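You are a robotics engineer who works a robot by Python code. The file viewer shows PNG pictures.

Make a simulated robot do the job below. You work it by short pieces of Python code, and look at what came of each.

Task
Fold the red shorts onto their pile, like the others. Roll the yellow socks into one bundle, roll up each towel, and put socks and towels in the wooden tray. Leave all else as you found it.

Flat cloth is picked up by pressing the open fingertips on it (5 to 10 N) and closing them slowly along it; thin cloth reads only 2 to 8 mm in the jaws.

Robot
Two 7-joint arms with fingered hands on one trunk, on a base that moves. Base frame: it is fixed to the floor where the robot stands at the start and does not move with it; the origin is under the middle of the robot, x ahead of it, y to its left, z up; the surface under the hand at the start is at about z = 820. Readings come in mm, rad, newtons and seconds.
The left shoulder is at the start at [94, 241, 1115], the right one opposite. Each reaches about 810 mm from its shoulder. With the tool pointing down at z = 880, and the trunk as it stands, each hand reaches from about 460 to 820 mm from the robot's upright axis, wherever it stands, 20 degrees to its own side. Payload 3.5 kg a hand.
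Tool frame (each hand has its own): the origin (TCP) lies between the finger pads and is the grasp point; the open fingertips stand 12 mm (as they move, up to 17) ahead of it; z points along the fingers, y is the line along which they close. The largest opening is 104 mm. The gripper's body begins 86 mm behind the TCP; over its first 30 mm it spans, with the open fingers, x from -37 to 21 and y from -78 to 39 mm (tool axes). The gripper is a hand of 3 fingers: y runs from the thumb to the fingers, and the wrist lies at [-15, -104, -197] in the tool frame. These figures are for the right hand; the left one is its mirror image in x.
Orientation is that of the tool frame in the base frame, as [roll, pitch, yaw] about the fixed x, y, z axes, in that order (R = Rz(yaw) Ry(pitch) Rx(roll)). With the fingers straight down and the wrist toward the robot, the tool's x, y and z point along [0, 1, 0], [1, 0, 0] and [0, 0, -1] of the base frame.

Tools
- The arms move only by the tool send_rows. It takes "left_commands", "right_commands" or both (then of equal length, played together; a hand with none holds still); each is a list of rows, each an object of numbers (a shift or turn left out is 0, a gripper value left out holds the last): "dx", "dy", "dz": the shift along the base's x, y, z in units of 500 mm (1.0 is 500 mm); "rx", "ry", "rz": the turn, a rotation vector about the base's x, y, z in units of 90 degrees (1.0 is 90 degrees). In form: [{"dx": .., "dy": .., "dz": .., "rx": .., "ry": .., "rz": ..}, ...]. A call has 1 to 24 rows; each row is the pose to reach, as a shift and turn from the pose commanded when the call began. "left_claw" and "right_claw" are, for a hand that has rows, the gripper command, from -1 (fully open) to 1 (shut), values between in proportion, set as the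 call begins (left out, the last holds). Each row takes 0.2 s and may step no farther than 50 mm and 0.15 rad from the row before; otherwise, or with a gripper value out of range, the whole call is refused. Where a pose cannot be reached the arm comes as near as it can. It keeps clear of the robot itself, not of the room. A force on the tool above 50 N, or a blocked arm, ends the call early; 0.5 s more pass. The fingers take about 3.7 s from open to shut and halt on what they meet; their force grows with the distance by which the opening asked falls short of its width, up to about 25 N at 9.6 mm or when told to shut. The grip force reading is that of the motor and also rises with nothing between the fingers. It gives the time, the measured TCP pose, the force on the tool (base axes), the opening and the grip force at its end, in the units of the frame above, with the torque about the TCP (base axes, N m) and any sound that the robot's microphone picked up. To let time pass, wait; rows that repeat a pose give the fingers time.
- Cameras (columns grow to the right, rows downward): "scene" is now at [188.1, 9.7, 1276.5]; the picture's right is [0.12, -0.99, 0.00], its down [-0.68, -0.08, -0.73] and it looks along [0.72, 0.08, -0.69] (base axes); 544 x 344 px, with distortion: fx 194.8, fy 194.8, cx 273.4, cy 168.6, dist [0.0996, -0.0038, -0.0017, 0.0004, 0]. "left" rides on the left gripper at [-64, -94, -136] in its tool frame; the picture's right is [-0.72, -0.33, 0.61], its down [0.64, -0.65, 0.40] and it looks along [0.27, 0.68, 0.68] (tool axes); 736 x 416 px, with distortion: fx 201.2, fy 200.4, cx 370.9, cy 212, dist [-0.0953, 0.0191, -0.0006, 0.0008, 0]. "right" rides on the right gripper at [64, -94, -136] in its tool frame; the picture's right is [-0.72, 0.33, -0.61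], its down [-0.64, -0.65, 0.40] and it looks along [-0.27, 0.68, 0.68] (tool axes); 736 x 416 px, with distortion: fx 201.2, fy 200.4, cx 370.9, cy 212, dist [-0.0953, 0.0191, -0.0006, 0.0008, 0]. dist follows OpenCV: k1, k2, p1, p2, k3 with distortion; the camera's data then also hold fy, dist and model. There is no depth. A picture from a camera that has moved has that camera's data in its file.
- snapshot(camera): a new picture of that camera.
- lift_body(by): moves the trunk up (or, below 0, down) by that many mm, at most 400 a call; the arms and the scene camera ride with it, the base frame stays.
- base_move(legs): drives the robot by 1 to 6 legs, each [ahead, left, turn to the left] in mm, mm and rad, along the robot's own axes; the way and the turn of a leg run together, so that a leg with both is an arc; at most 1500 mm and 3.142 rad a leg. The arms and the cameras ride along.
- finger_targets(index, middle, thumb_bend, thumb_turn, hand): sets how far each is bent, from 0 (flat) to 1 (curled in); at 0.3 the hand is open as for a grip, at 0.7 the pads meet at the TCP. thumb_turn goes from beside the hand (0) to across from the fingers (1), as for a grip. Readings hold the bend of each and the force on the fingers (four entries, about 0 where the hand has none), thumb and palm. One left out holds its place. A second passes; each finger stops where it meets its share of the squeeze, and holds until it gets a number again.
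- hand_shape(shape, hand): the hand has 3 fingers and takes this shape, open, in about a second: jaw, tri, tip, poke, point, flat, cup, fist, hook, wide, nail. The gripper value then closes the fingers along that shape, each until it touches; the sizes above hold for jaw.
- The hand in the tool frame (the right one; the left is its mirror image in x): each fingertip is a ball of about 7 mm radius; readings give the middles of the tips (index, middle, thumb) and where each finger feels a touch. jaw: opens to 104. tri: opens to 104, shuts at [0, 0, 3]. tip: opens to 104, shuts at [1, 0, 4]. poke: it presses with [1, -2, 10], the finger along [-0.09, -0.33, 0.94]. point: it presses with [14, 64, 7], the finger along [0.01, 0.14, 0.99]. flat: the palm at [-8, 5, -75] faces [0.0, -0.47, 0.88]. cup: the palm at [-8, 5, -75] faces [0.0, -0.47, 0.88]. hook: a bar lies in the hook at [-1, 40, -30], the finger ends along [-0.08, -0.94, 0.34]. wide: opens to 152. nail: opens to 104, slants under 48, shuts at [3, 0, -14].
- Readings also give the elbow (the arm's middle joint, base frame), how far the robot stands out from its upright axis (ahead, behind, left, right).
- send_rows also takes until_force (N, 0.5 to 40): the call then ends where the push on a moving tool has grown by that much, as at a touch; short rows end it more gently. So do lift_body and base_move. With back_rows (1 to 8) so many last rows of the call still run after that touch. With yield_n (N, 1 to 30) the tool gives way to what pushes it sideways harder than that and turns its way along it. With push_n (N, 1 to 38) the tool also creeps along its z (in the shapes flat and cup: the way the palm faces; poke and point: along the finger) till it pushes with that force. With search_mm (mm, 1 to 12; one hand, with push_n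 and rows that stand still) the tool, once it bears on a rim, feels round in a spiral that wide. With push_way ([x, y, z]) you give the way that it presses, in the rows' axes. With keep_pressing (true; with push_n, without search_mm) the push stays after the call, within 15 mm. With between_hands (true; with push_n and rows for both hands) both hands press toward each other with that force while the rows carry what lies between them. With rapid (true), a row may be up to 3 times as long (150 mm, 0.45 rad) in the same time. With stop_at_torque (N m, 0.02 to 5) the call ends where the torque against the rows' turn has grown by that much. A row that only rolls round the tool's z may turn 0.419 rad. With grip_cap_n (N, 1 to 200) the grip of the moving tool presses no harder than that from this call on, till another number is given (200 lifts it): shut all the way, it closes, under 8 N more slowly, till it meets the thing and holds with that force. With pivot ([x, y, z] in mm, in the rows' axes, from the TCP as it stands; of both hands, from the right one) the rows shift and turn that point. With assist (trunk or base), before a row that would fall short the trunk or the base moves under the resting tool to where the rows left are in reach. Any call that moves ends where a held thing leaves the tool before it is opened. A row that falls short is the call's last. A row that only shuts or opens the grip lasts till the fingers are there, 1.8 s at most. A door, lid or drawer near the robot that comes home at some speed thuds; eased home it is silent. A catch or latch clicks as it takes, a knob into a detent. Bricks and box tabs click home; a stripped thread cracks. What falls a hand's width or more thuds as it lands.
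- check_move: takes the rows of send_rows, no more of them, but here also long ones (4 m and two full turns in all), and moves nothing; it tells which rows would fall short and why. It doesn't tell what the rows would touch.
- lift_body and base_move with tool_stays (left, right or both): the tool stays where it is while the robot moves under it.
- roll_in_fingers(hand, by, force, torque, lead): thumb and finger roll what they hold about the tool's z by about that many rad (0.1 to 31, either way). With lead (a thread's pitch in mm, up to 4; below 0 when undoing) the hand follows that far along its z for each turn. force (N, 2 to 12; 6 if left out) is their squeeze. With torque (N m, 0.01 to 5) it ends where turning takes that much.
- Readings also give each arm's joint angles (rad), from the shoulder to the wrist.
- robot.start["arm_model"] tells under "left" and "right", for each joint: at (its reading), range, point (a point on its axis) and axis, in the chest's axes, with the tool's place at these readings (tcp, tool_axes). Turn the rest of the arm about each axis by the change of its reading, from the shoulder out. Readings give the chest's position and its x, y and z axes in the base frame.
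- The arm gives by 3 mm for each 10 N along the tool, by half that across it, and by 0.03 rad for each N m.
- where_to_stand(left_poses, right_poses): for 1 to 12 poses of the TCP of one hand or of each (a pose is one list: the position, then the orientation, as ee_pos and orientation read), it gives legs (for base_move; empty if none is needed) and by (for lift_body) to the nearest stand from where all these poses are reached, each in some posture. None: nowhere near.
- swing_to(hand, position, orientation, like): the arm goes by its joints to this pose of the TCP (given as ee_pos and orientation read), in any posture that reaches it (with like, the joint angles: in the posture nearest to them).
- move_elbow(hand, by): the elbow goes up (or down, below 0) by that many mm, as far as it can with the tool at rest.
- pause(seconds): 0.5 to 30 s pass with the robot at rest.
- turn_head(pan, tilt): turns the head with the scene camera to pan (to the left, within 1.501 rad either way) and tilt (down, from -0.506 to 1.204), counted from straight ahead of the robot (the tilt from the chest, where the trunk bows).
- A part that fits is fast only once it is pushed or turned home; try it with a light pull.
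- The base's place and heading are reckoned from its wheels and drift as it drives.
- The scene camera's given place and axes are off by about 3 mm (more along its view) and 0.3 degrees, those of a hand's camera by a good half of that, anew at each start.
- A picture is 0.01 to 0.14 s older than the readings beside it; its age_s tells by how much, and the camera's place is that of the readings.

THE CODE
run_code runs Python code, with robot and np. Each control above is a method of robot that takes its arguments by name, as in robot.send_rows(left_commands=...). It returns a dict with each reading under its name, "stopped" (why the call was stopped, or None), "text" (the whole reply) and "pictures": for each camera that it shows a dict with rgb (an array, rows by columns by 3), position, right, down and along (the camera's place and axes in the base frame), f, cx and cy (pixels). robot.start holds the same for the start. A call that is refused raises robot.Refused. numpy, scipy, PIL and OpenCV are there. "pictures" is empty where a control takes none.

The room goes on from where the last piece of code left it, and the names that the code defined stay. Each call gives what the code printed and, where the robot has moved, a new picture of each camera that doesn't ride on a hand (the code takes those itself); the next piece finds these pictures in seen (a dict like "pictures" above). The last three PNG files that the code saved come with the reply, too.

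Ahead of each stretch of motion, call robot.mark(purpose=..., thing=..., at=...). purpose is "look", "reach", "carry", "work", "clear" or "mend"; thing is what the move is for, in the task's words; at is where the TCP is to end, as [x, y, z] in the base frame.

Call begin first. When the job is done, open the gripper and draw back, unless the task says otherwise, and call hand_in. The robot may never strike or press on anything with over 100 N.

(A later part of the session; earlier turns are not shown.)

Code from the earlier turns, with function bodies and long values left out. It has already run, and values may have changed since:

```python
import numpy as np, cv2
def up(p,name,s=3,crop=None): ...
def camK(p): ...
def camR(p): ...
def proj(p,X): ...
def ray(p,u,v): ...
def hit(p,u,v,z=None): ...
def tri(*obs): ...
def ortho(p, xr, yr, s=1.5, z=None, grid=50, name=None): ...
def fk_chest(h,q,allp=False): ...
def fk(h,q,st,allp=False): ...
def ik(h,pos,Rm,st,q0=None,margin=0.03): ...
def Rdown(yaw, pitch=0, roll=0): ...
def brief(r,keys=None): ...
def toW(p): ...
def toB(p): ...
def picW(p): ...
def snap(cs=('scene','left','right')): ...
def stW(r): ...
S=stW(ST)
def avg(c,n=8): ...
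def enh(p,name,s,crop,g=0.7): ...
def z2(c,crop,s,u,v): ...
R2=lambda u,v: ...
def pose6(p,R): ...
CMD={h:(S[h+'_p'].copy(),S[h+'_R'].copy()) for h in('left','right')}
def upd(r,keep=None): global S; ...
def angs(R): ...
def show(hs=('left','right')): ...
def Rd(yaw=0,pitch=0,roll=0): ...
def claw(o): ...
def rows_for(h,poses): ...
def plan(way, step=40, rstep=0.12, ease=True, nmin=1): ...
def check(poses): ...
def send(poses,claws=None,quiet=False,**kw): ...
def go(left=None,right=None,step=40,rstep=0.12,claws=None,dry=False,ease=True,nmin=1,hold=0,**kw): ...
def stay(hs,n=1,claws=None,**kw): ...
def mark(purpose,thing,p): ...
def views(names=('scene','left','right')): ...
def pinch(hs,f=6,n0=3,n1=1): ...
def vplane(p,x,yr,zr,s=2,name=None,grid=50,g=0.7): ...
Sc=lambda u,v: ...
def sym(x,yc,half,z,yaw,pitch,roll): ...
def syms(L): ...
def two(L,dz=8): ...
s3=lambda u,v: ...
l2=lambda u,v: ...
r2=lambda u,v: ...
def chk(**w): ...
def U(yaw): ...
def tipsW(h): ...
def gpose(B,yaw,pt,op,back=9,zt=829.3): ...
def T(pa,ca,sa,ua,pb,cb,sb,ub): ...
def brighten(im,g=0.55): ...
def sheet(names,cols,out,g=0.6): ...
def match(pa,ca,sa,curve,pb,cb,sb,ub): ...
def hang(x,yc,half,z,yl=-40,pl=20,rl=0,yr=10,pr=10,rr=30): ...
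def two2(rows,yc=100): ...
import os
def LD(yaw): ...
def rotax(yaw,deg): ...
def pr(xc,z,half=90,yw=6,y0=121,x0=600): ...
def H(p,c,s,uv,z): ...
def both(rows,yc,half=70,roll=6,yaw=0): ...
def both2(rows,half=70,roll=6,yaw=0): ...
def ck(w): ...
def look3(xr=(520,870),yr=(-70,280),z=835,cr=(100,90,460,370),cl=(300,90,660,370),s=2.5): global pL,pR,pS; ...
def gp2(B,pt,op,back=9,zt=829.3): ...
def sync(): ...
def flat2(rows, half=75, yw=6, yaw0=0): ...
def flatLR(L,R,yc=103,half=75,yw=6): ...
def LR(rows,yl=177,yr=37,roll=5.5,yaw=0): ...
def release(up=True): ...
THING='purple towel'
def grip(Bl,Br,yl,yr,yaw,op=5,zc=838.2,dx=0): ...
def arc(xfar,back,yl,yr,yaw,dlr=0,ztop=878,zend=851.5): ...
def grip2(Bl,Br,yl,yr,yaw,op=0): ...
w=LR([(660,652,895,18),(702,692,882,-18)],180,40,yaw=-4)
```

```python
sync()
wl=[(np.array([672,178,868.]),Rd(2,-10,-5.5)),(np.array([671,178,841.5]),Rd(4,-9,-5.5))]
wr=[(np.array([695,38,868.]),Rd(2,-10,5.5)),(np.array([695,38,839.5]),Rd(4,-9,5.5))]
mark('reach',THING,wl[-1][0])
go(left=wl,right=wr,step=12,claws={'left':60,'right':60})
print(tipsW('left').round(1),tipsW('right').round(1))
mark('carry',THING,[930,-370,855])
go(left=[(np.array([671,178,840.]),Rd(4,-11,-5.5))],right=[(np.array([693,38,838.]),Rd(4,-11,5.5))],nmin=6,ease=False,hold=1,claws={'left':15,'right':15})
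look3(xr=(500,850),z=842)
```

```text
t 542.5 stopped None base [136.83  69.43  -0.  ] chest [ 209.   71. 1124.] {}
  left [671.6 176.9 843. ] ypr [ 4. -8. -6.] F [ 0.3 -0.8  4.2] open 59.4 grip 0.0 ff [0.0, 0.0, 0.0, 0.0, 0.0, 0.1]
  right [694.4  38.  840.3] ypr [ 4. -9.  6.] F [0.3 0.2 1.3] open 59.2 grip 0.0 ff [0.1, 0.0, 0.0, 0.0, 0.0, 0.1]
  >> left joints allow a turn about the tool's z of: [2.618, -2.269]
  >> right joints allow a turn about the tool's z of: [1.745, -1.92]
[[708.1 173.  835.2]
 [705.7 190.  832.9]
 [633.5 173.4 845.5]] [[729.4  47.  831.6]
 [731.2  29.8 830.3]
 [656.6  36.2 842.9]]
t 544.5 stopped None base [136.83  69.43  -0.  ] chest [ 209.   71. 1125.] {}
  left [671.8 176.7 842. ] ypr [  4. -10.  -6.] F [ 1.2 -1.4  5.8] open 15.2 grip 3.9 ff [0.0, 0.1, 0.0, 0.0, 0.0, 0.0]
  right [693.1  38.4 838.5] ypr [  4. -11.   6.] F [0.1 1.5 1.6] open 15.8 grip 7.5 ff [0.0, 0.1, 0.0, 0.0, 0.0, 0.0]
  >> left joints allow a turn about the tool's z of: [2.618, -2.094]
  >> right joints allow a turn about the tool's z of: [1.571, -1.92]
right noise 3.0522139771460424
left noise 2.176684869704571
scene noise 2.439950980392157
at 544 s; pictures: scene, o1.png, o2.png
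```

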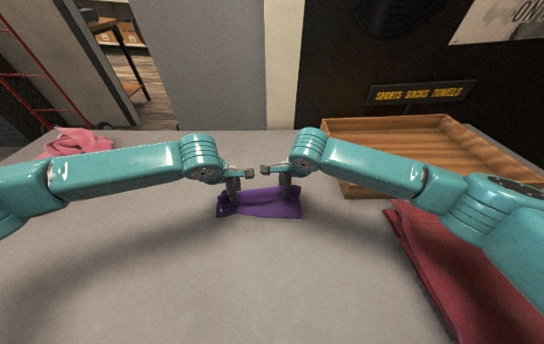

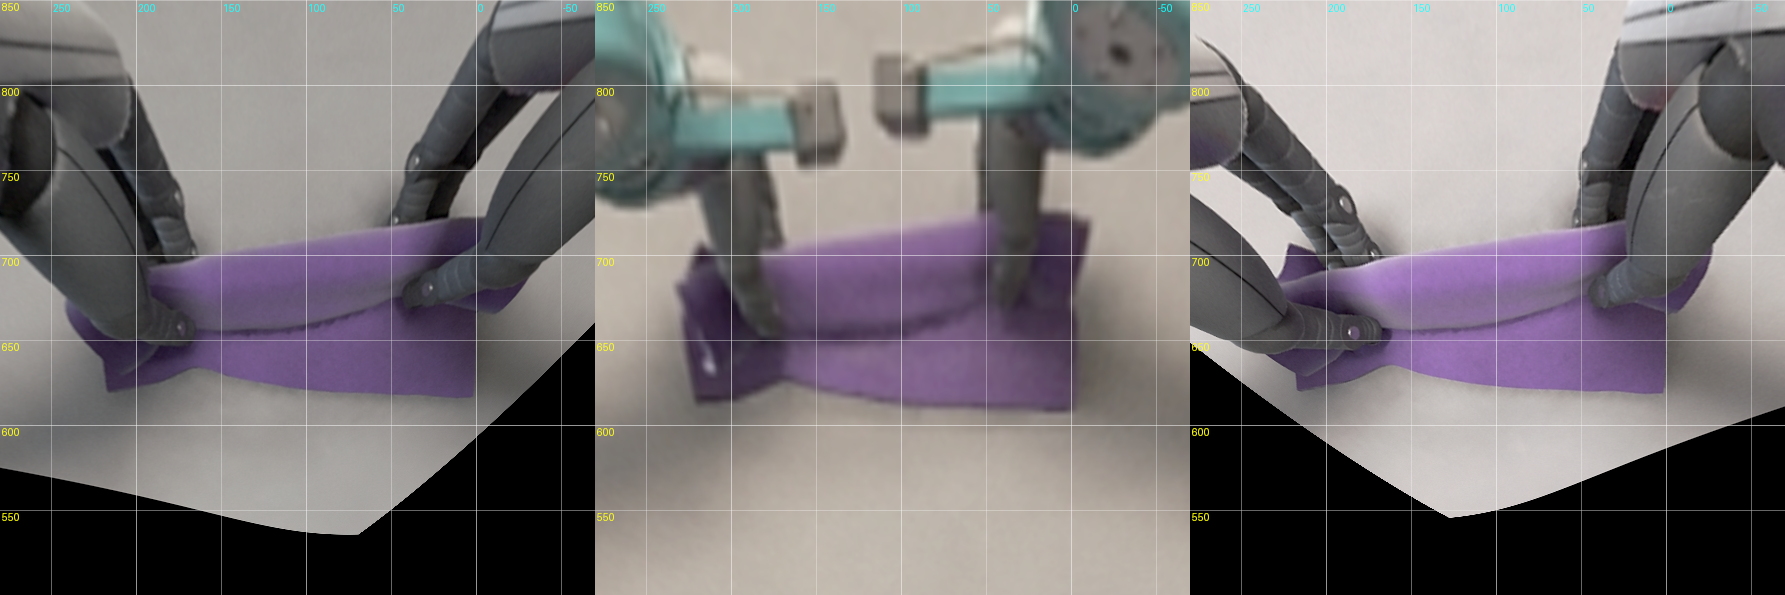

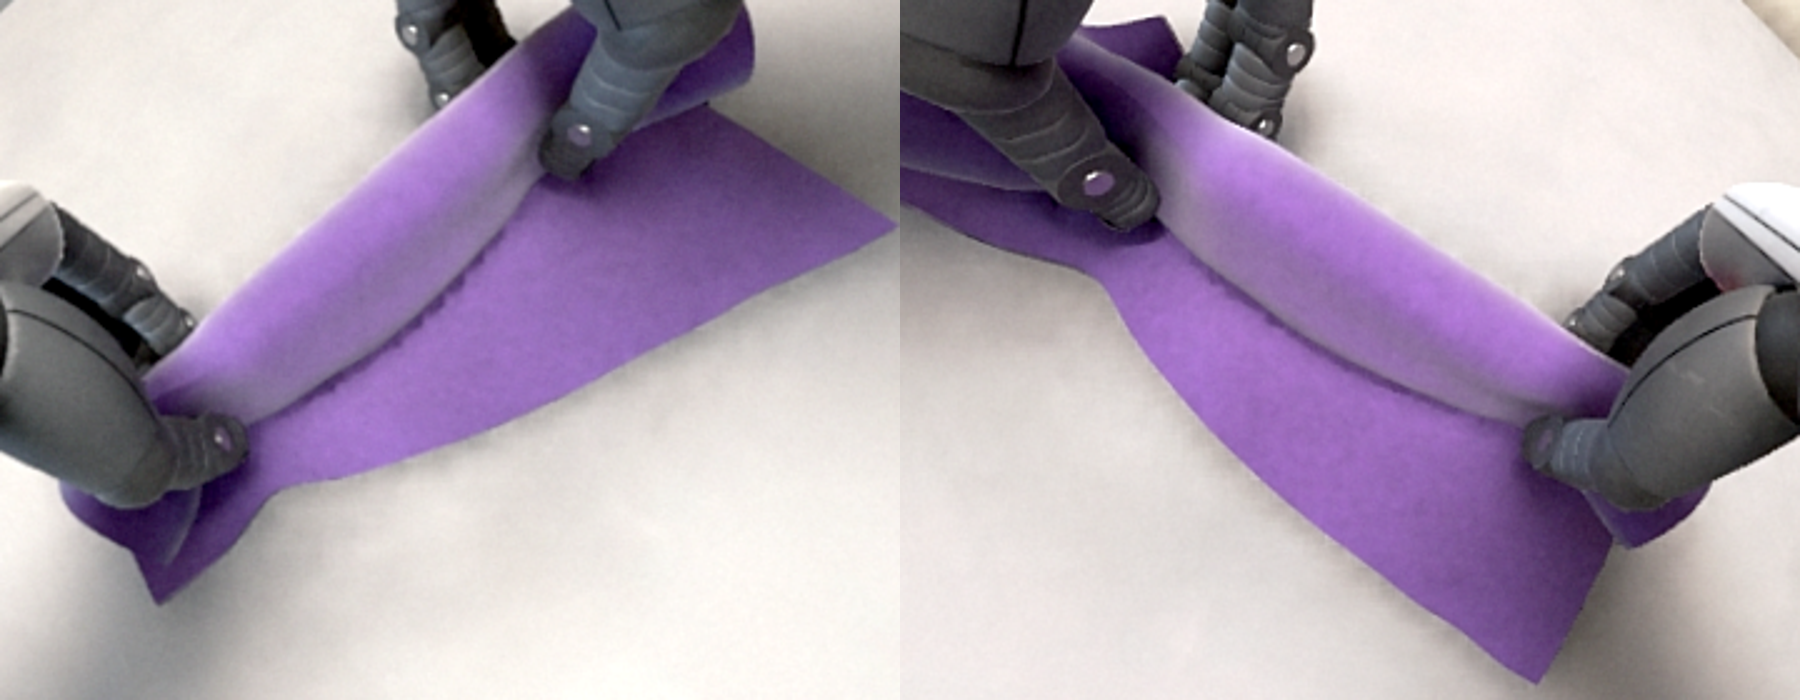

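```python
sync()
w=LR([(678,695,870,-6),(715,718,930,15),(760,760,985,32)],175,36,yaw=2)
w['left'][-1]=(np.array([760,150,985.]),Rd(0,32,-5.5)); w['right'][-1]=(np.array([760,10,985.]),Rd(0,32,5.5))
print(ck(w))
go(**w,step=25)
pR=avg('right',3); pL=avg('left',3); pS=avg('scene',6)
enh(pL,'a.png',2.5,(300,70,660,380),0.6);enh(pR,'b.png',2.5,(100,70,460,380),0.6); sheet(['a.png','b.png'],2,'o2.png',g=1); os.remove('a.png');os.remove('b.png'); enh(pS,'s.png',6,(190,90,350,220),0.6)
```

```text
every row is in reach
t 546.8 stopped None base [136.83  69.43  -0.  ] chest [ 209.   71. 1125.] {}
  left [759.1 150.9 982.8] ypr [ 0. 32. -5.] F [-0.3 -1.2 -1.8] open 12.5 grip 0.6 ff [0.0, 0.0, 0.0, 0.1, 0.0, 0.0]
  right [759.4  10.1 984.8] ypr [ 0. 31.  5.] F [ 0.8 -0.1  0.2] open 12.5 grip 0.8 ff [0.0, 0.0, 0.1, 0.0, 0.0, 0.1]
  >> left joints allow a turn about the tool's z of: [1.047, -1.745]
  >> right joints allow a turn about the tool's z of: [0.873, -1.222]
right noise 5.931149622003902
left noise 6.429377220944816
scene noise 2.480908715230278
at 548 s; pictures: scene, o2.png, s.png
```

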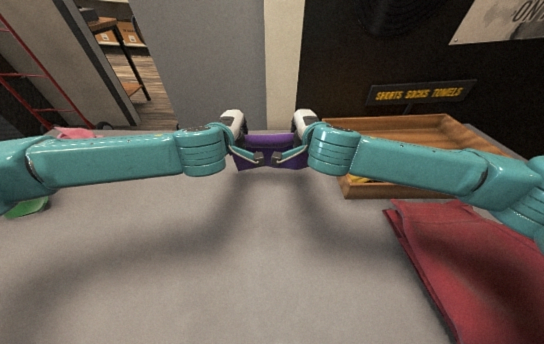

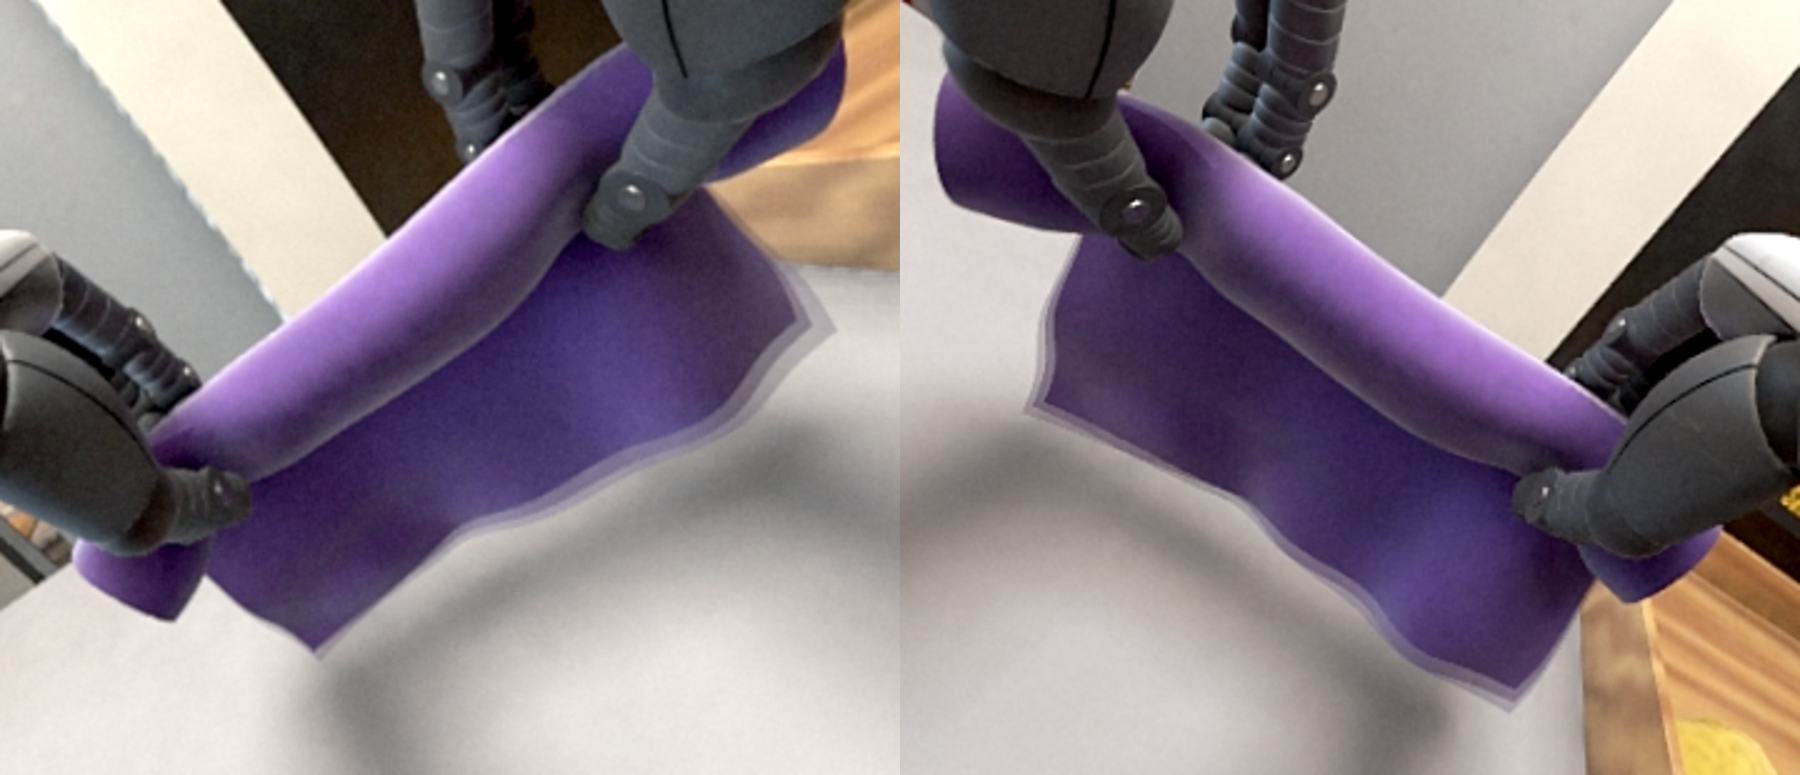

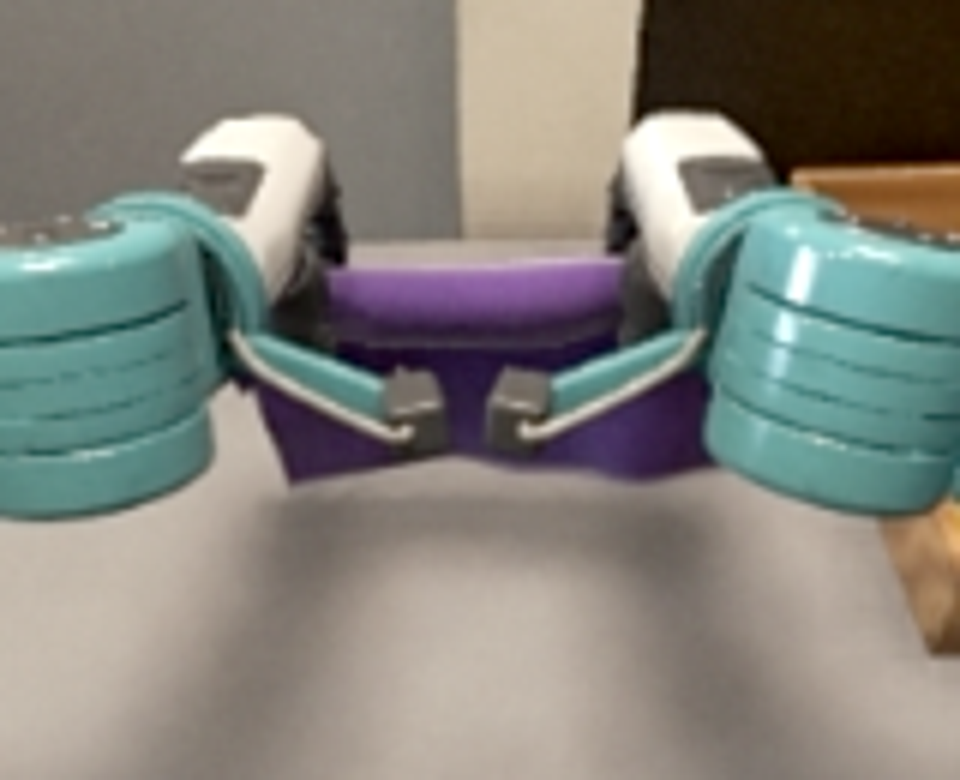

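```python
sync()
w=both2([(700,80,960,22),(688,80,930,20),(722,80,885,32),(742,80,860,43),(738,80,853,46),(716,80,852,46)],half=70,roll=5.5)
print(ck(w))
mark('mend',THING,w['left'][-1][0])
go(**w,step=20,claws={'left':9,'right':9})
look3(xr=(520,870),yr=(-90,260),z=842)
```

```text
every row is in reach
t 552.4 stopped None base [136.83  69.43  -0.  ] chest [ 209.   71. 1124.] {}
  left [716.4 150.3 852.2] ypr [-0. 46. -6.] F [ 0.6 -2.6 -1.7] open 8.8 grip 0.4 ff [0.1, 0.1, 0.0, 0.0, 0.0, 0.0]
  right [715.9   9.2 852.2] ypr [-0. 46.  5.] F [3.1 0.4 1.1] open 9.0 grip 0.7 ff [0.1, 0.1, 0.1, 0.1, 0.1, 0.0]
  >> left joints allow a turn about the tool's z of: [5.934, -2.094]
  >> right joints allow a turn about the tool's z of: [2.094, -5.934]
right noise 7.407604340858417
left noise 3.163107711468785
scene noise 2.436641444368445
at 552 s; pictures: scene, o1.png, o2.png
```

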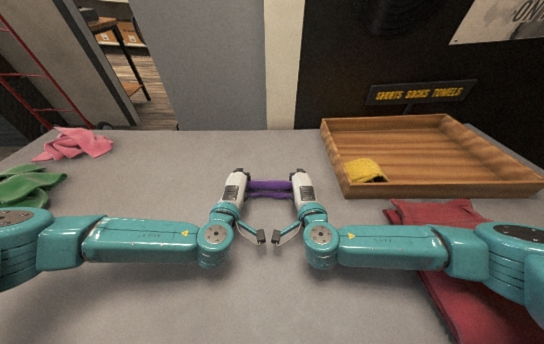

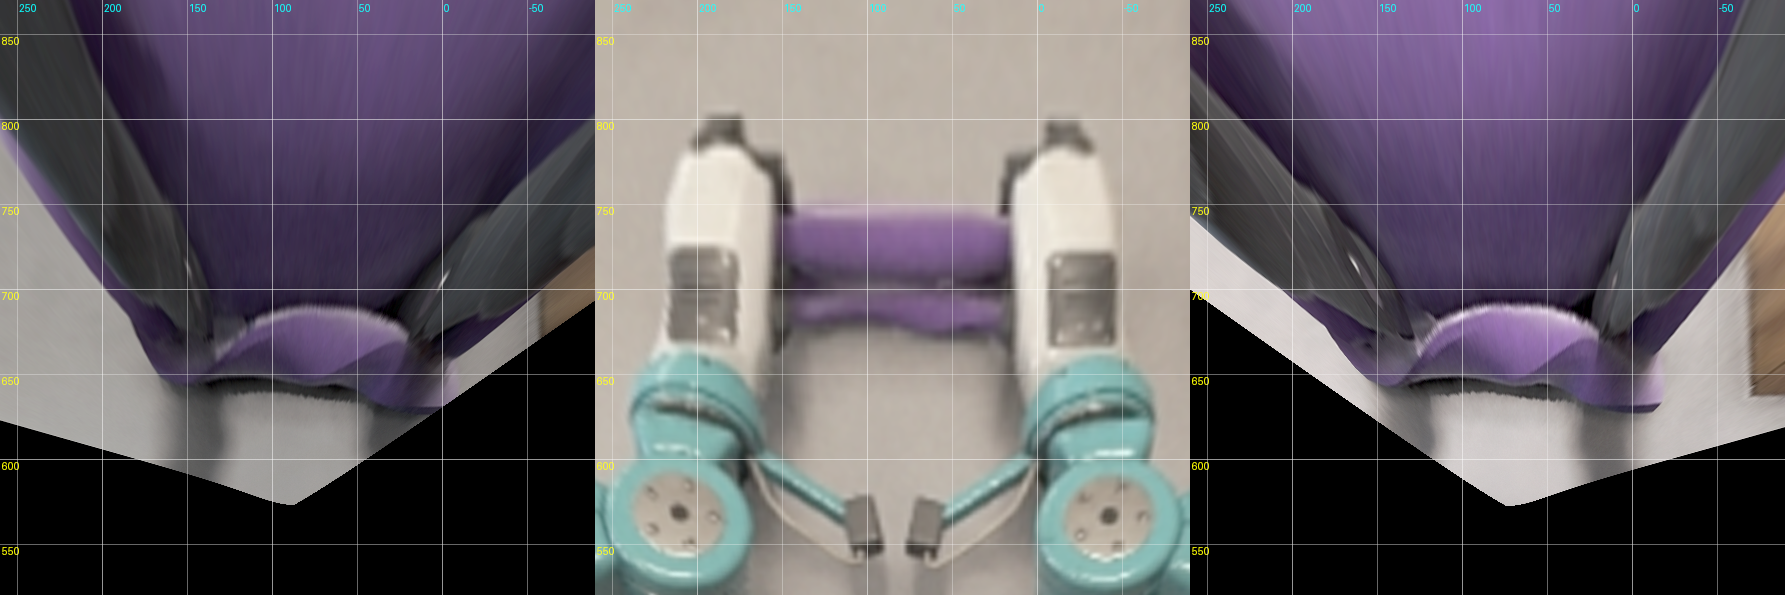

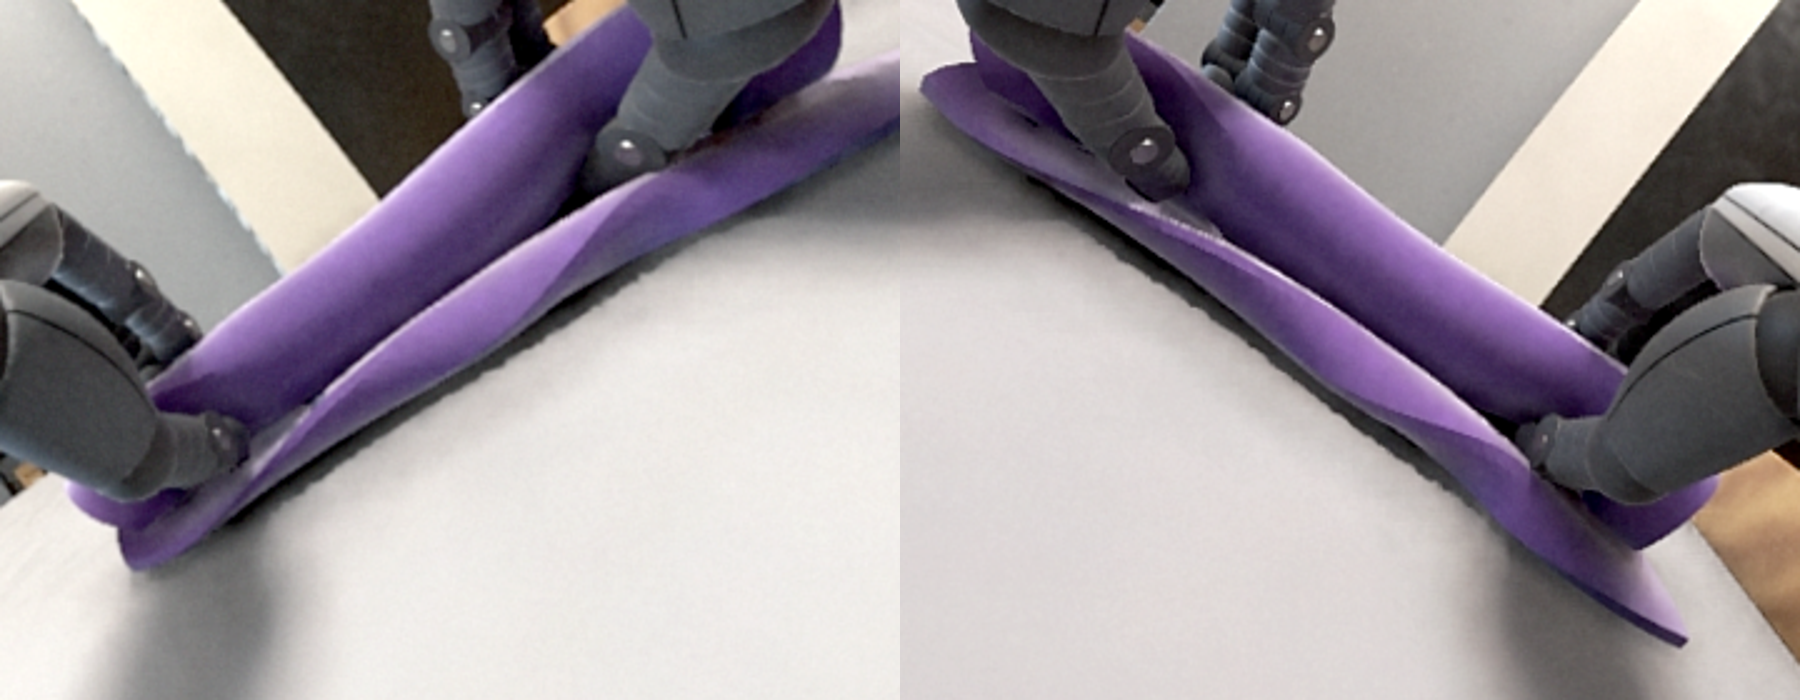

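```python
sync()
L,R=CMD['left'],CMD['right']
mark('clear',THING,L[0]+[-30,0,25])
go(left=[(L[0]+[-1,0,8],L[1])],right=[(R[0]+[-1,0,8],R[1])],claws={'left':34,'right':34},nmin=3,hold=1,quiet=True)
w=both2([(700,80,868,45),(682,80,886,38),(690,80,902,16),(728,80,884,-20)],half=70,roll=5.5)
mark('reach',THING,w['left'][-1][0])
go(**w,step=18,rstep=0.14,claws={'left':30,'right':30})
look3(xr=(520,870),yr=(-90,260),z=842)
```

```text
t 556.3 stopped None base [136.83  69.43  -0.  ] chest [ 210.   71. 1124.] {}
  left [727.8 150.4 883.5] ypr [  0. -20.  -5.] F [ 0.2 -0.2  1.8] open 31.0 grip 0.0 ff [0.0, 0.0, 0.0, 0.0, 0.0, 0.0]
  right [728.2  11.1 883.8] ypr [  0. -20.   6.] F [-0.4 -0.2 -0.5] open 31.0 grip 0.1 ff [0.0, 0.0, 0.0, 0.0, 0.1, 0.0]
  >> left joints allow a turn about the tool's z of: [1.571, -1.222]
  >> right joints allow a turn about the tool's z of: [1.222, -1.396]
right noise 4.946469786440914
left noise 2.411241682343924
scene noise 2.4460089631782944
at 556 s; pictures: scene, o1.png, o2.png
```

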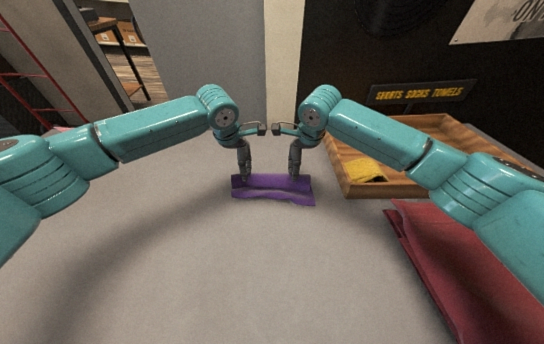

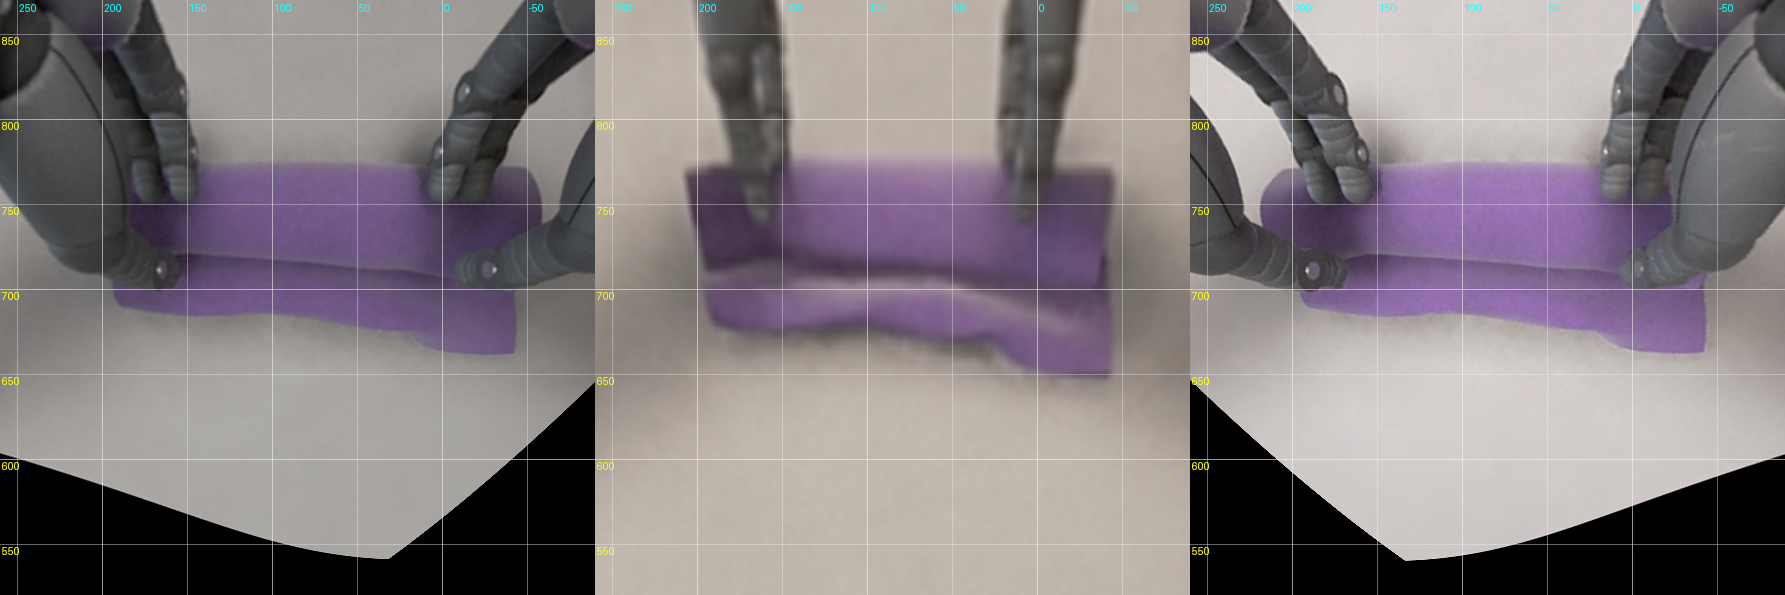

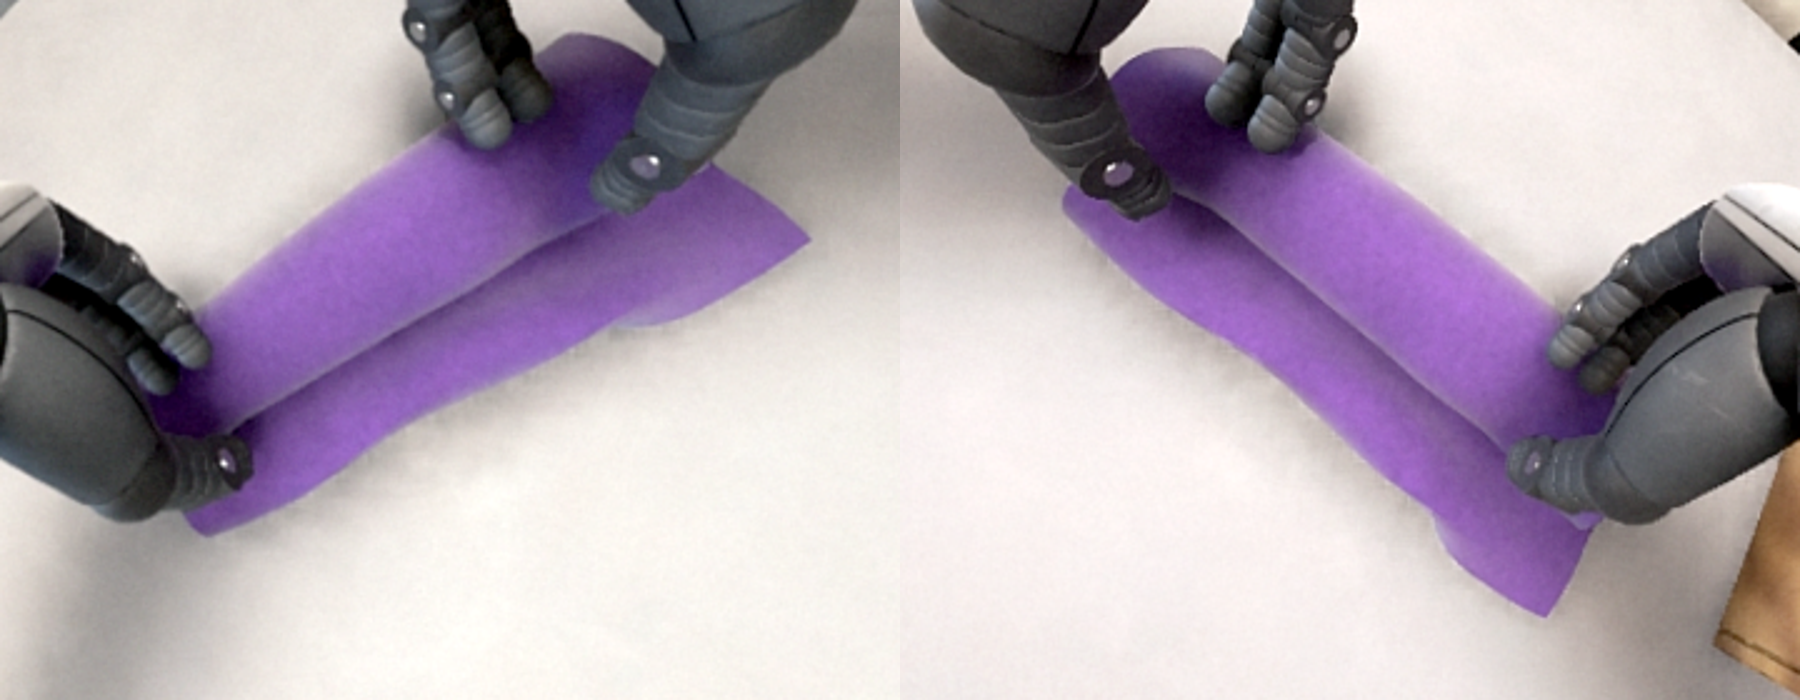

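```python
print(ck(LR([(755,755,839,-30)],150,10)))
sync()
mark('reach',THING,[756,150,839])
go(**LR([(764,764,876,-20),(766,766,858,-19),(764,764,840.5,-20)],150,10),step=10,quiet=True)
go(**LR([(756,756,838.5,-30)],150,10),nmin=5,ease=False,hold=1,claws={'left':0,'right':0})
mark('carry',THING,[900,-370,862])
w=LR([(757,757,860,-22),(765,765,920,0),(790,790,1000,20)],150,11); print(ck(w))
go(**w,step=25)
pR=avg('right',3); pL=avg('left',3); pS=avg('scene',6)
enh(pL,'a.png',2.5,(300,70,660,380),0.6);enh(pR,'b.png',2.5,(100,70,460,380),0.6); sheet(['a.png','b.png'],2,'o2.png',g=1); os.remove('a.png');os.remove('b.png'); enh(pS,'s.png',6,(190,90,350,220),0.6)
print(S['stands out'])
```

```text
every row is in reach
t 560.2 stopped None base [136.83  69.43  -0.  ] chest [ 209.   71. 1124.] {}
  left [756.2 149.2 839.9] ypr [ -0. -30.  -6.] F [ 1.  -0.   3.9] open 0.0 grip 16.7 ff [0.1, 0.0, 0.0, 0.0, 0.0, 0.0]
  right [755.8   9.6 838.6] ypr [  0. -30.   5.] F [0.6 0.2 1.1] open 0.0 grip 9.1 ff [0.0, 0.0, 0.1, 0.0, 0.1, 0.0]
  >> left joints allow a turn about the tool's z of: [0.873, -0.524]
  >> right joints allow a turn about the tool's z of: [0.524, -0.873]
every row is in reach
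t 562.7 stopped None base [136.83  69.43  -0.  ] chest [ 210.   71. 1124.] {}
  left [ 789.5  149.7 1001. ] ypr [-0. 20. -5.] F [ 0.4 -1.  -0.9] open 0.0 grip 25.0 ff [0.0, 0.1, 0.1, 0.0, 0.0, 0.0]
  right [ 789.6   10.6 1000.1] ypr [-0. 20.  6.] F [ 0.6 -0.5  0.1] open 0.0 grip 24.9 ff [0.1, 0.0, 0.1, 0.0, 0.0, 0.1]
  >> left joints allow a turn about the tool's z of: [2.269, -1.92]
  >> right joints allow a turn about the tool's z of: [1.92, -2.094]
right noise 7.409634763447603
left noise 2.7212594499024525
scene noise 2.477221557227542
[690.0, 240.0, 430.0, 410.0]
at 564 s; pictures: scene, o2.png, s.png
```

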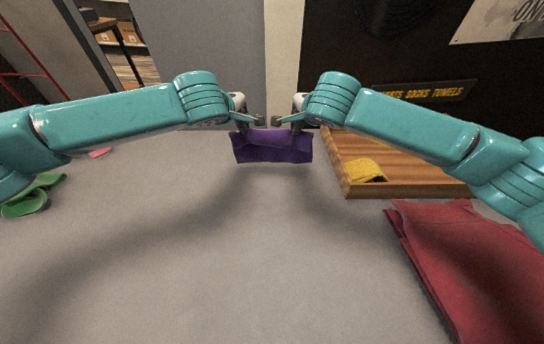

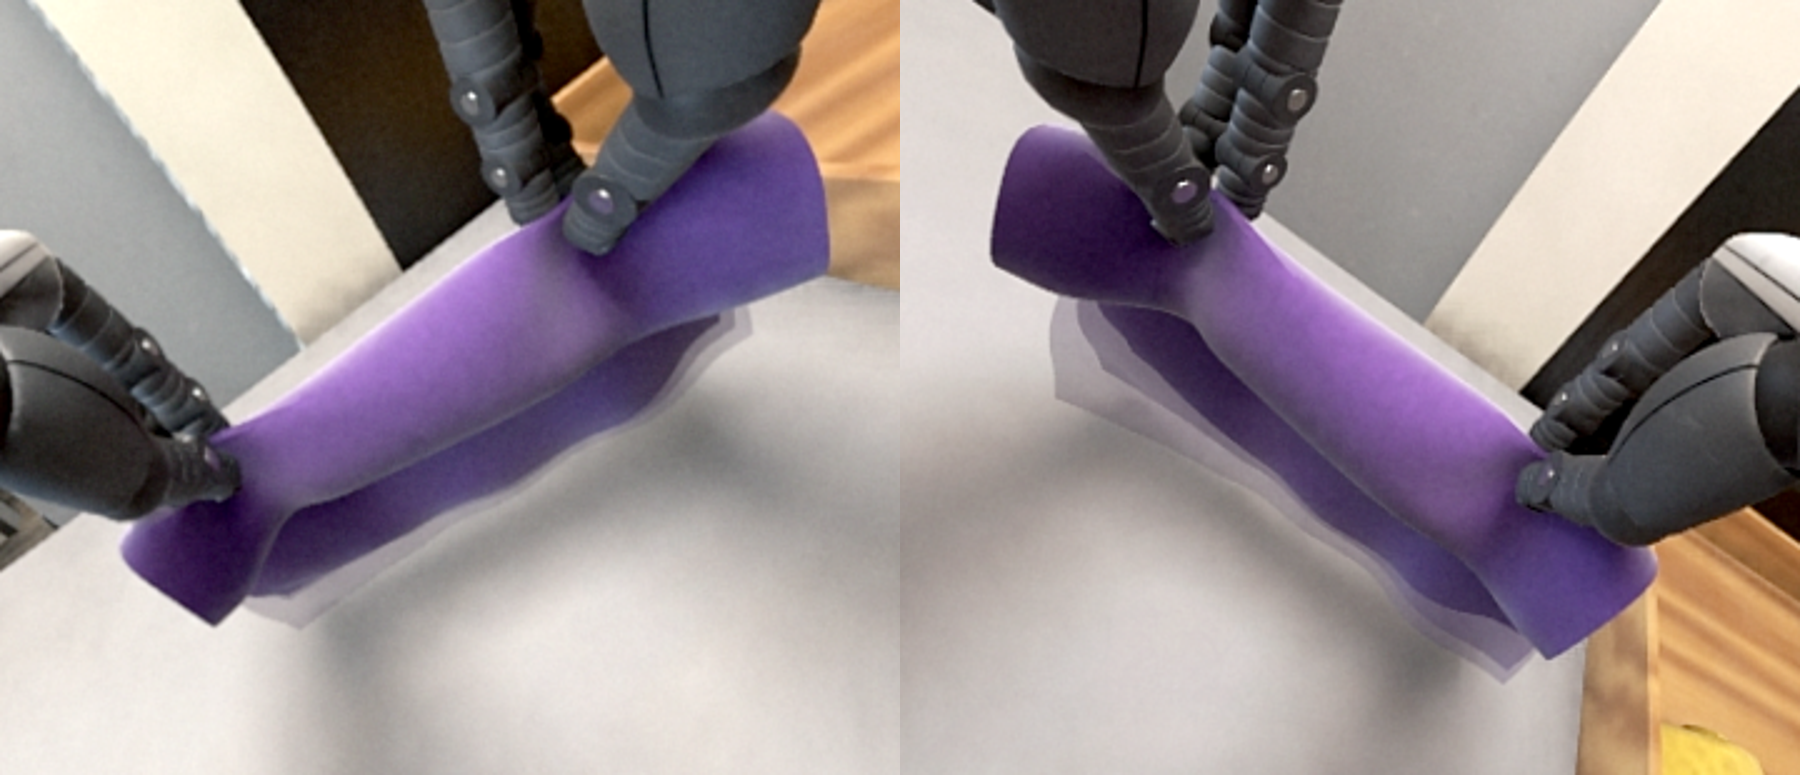

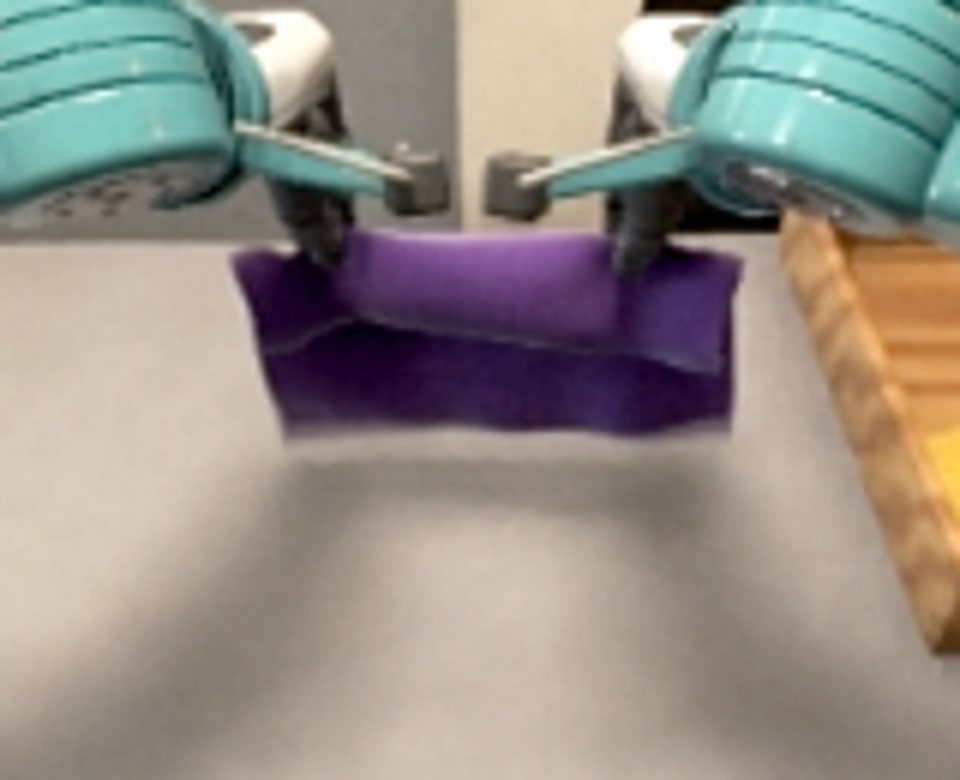

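```python
sync()
go(**both2([(815,60,1035,24)],half=69.5,roll=5.5),step=25,quiet=True)
r=robot.base_move(legs=[[6,-465,0]]); upd(r); show()
pS=avg('scene',4); ortho(pS,(600,1100),(-680,-80),1.6,z=832,grid=50,name='o.png')
pR=avg('right',3); pL=avg('left',3); up(pL,'a.png',1.2); up(pR,'b.png',1.2); sheet(['a.png','b.png'],2,'o2.png',g=0.8); os.remove('a.png');os.remove('b.png')
```

```text
t 569.7 stopped None base [ 146.61 -389.49    0.  ] chest [ 220. -390. 1125.] {}
  left [ 825.7 -329.4 1034.1] ypr [ 0. 24. -5.] F [ 0.1 -1.3 -1.2] open 0.0 grip 24.6 ff [0.1, 0.0, 0.0, 0.1, 0.0, 0.0]
  right [ 826.4 -469.2 1034.1] ypr [ 0. 24.  6.] F [ 0.6 -0.6  0.3] open 0.0 grip 24.5 ff [0.1, 0.0, 0.0, 0.0, 0.1, 0.0]
scene noise 2.744031079001368
right noise 2.661981997282609
left noise 7.7403769944955405
at 571 s; pictures: scene, o.png, o2.png
```

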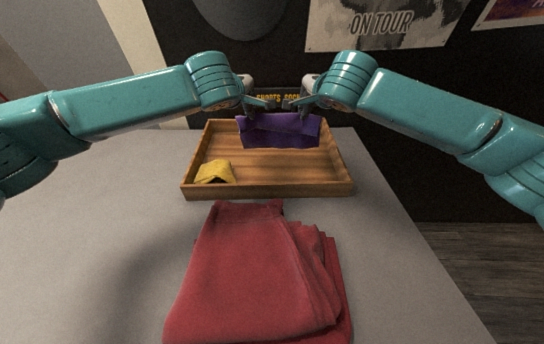

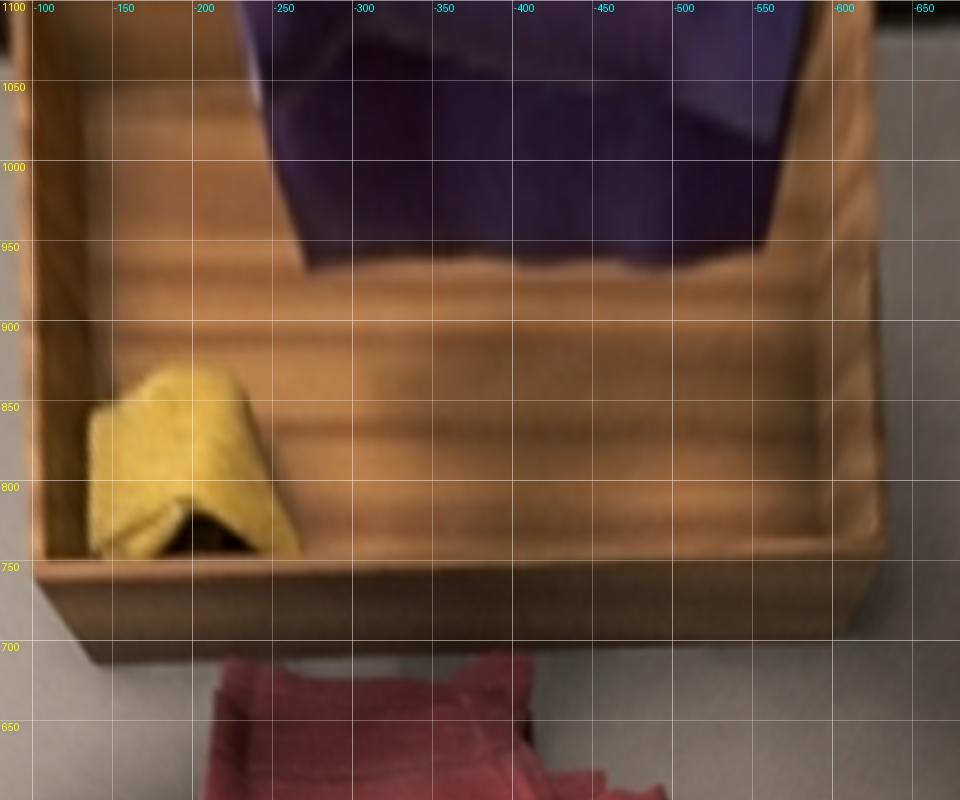

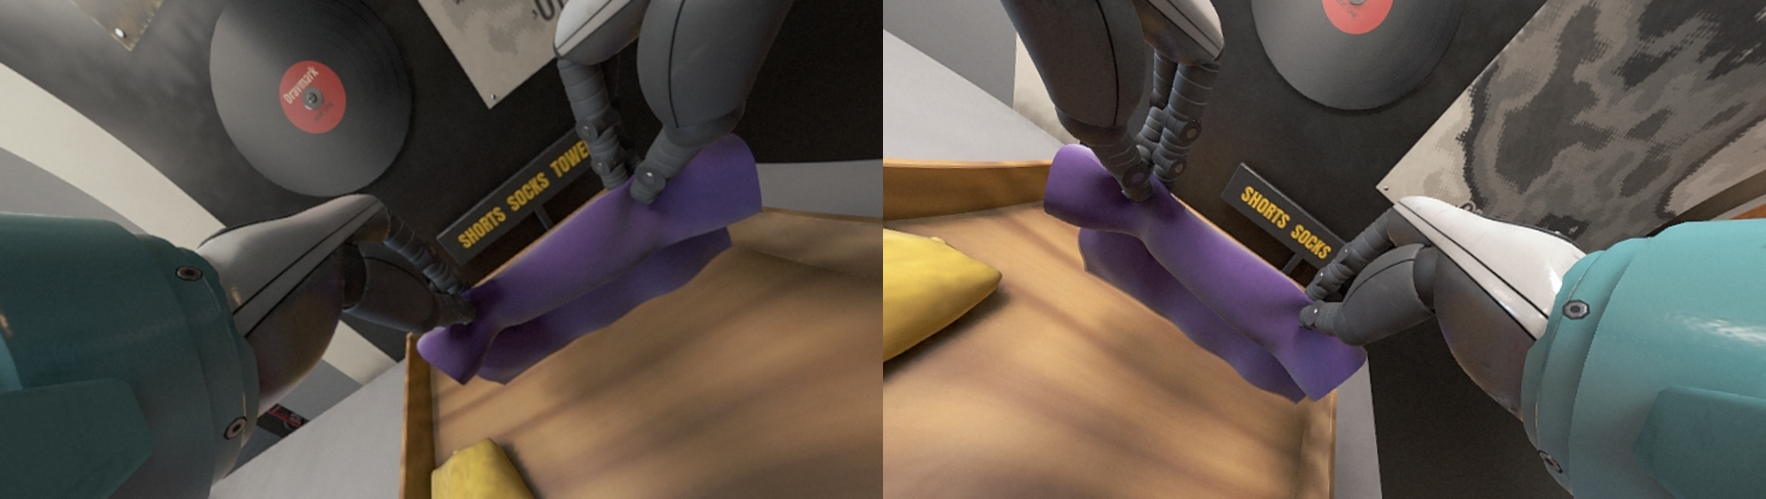

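```python
sync()
for xs in (0,10,20):
    rows=[(858+xs,-425,985,26),(884+xs,-432,947,28),(930+xs,-435,908,30),(955+xs,-435,892,32),(930+xs,-435,890,35),(902+xs,-435,875,37),(889+xs,-435,861,38)]
    print(xs,ck(both2(rows,half=69.5,roll=5.5)))
```

```text
0 every row is in reach
10 every row is in reach
20 every row is in reach
at 571 s; pictures: scene
```

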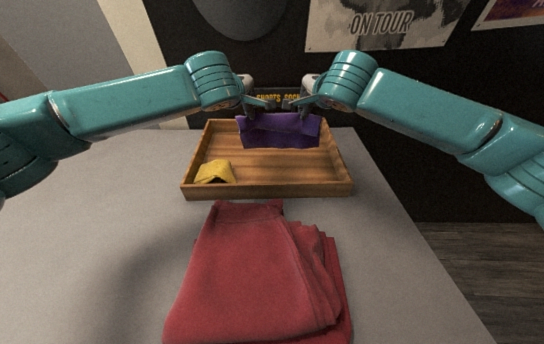

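```python
for xs in (40,30,20):
    rows=[(858+xs,-425,985,26),(884+xs,-432,947,29),(930+xs,-435,908,33),(955+xs,-435,892,35),(930+xs,-435,890,37),(902+xs,-435,875,39),(889+xs,-435,861,41)]
    w=both2(rows,half=69.5,roll=5.5,yaw=1); t=ck(w); print(xs,t)
    if 'short' not in t: break
mark('carry',THING,w['left'][-1][0])
go(**both2(rows[:4],half=69.5,roll=5.5,yaw=1),step=22)
look3(xr=(750,1100),yr=(-610,-260),z=848)
print(S['left_elbow'],S['right_elbow'])
```

```text
40 left hand would fall short: row 5 (row 5: the arm is stretched; short by 22.0 mm and 0.017 rad; another posture of the arm reaches the last pose; with assist the robot looks for a place from which the rows are in reach)
30 every row is in reach
t 574.4 stopped None base [ 146.61 -389.49    0.  ] chest [ 219. -388. 1126.] {}
  left [ 974.  -364.1  896.7] ypr [ 1. 34. -6.] F [ 0.5 -1.1 -2. ] open 0.0 grip 25.0 ff [0.0, 0.0, 0.0, 0.1, 0.0, 0.1]
  right [ 985.6 -502.2  892.1] ypr [ 1. 35.  5.] F [ 1.5 -1.1  0.8] open 0.0 grip 24.9 ff [0.1, 0.0, 0.0, 0.0, 0.0, 0.0]
  >> left hand out of reach, approached as far as the arm can: row 12 (row 12: the arm is stretched; short by 10.0 mm and 0.017 rad)
  >> left joints allow a turn about the tool's z of: [0.175, 0.0]
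  >> right joints allow a turn about the tool's z of: [0.524, -0.175]
right noise 2.5574070687012265
left noise 1.7894283026755853
scene noise 2.4412851259689923
[1524.0, -403.0, 1057.0] [1915.0, -458.0, 1035.0]
at 574 s; pictures: scene, o1.png, o2.png
```

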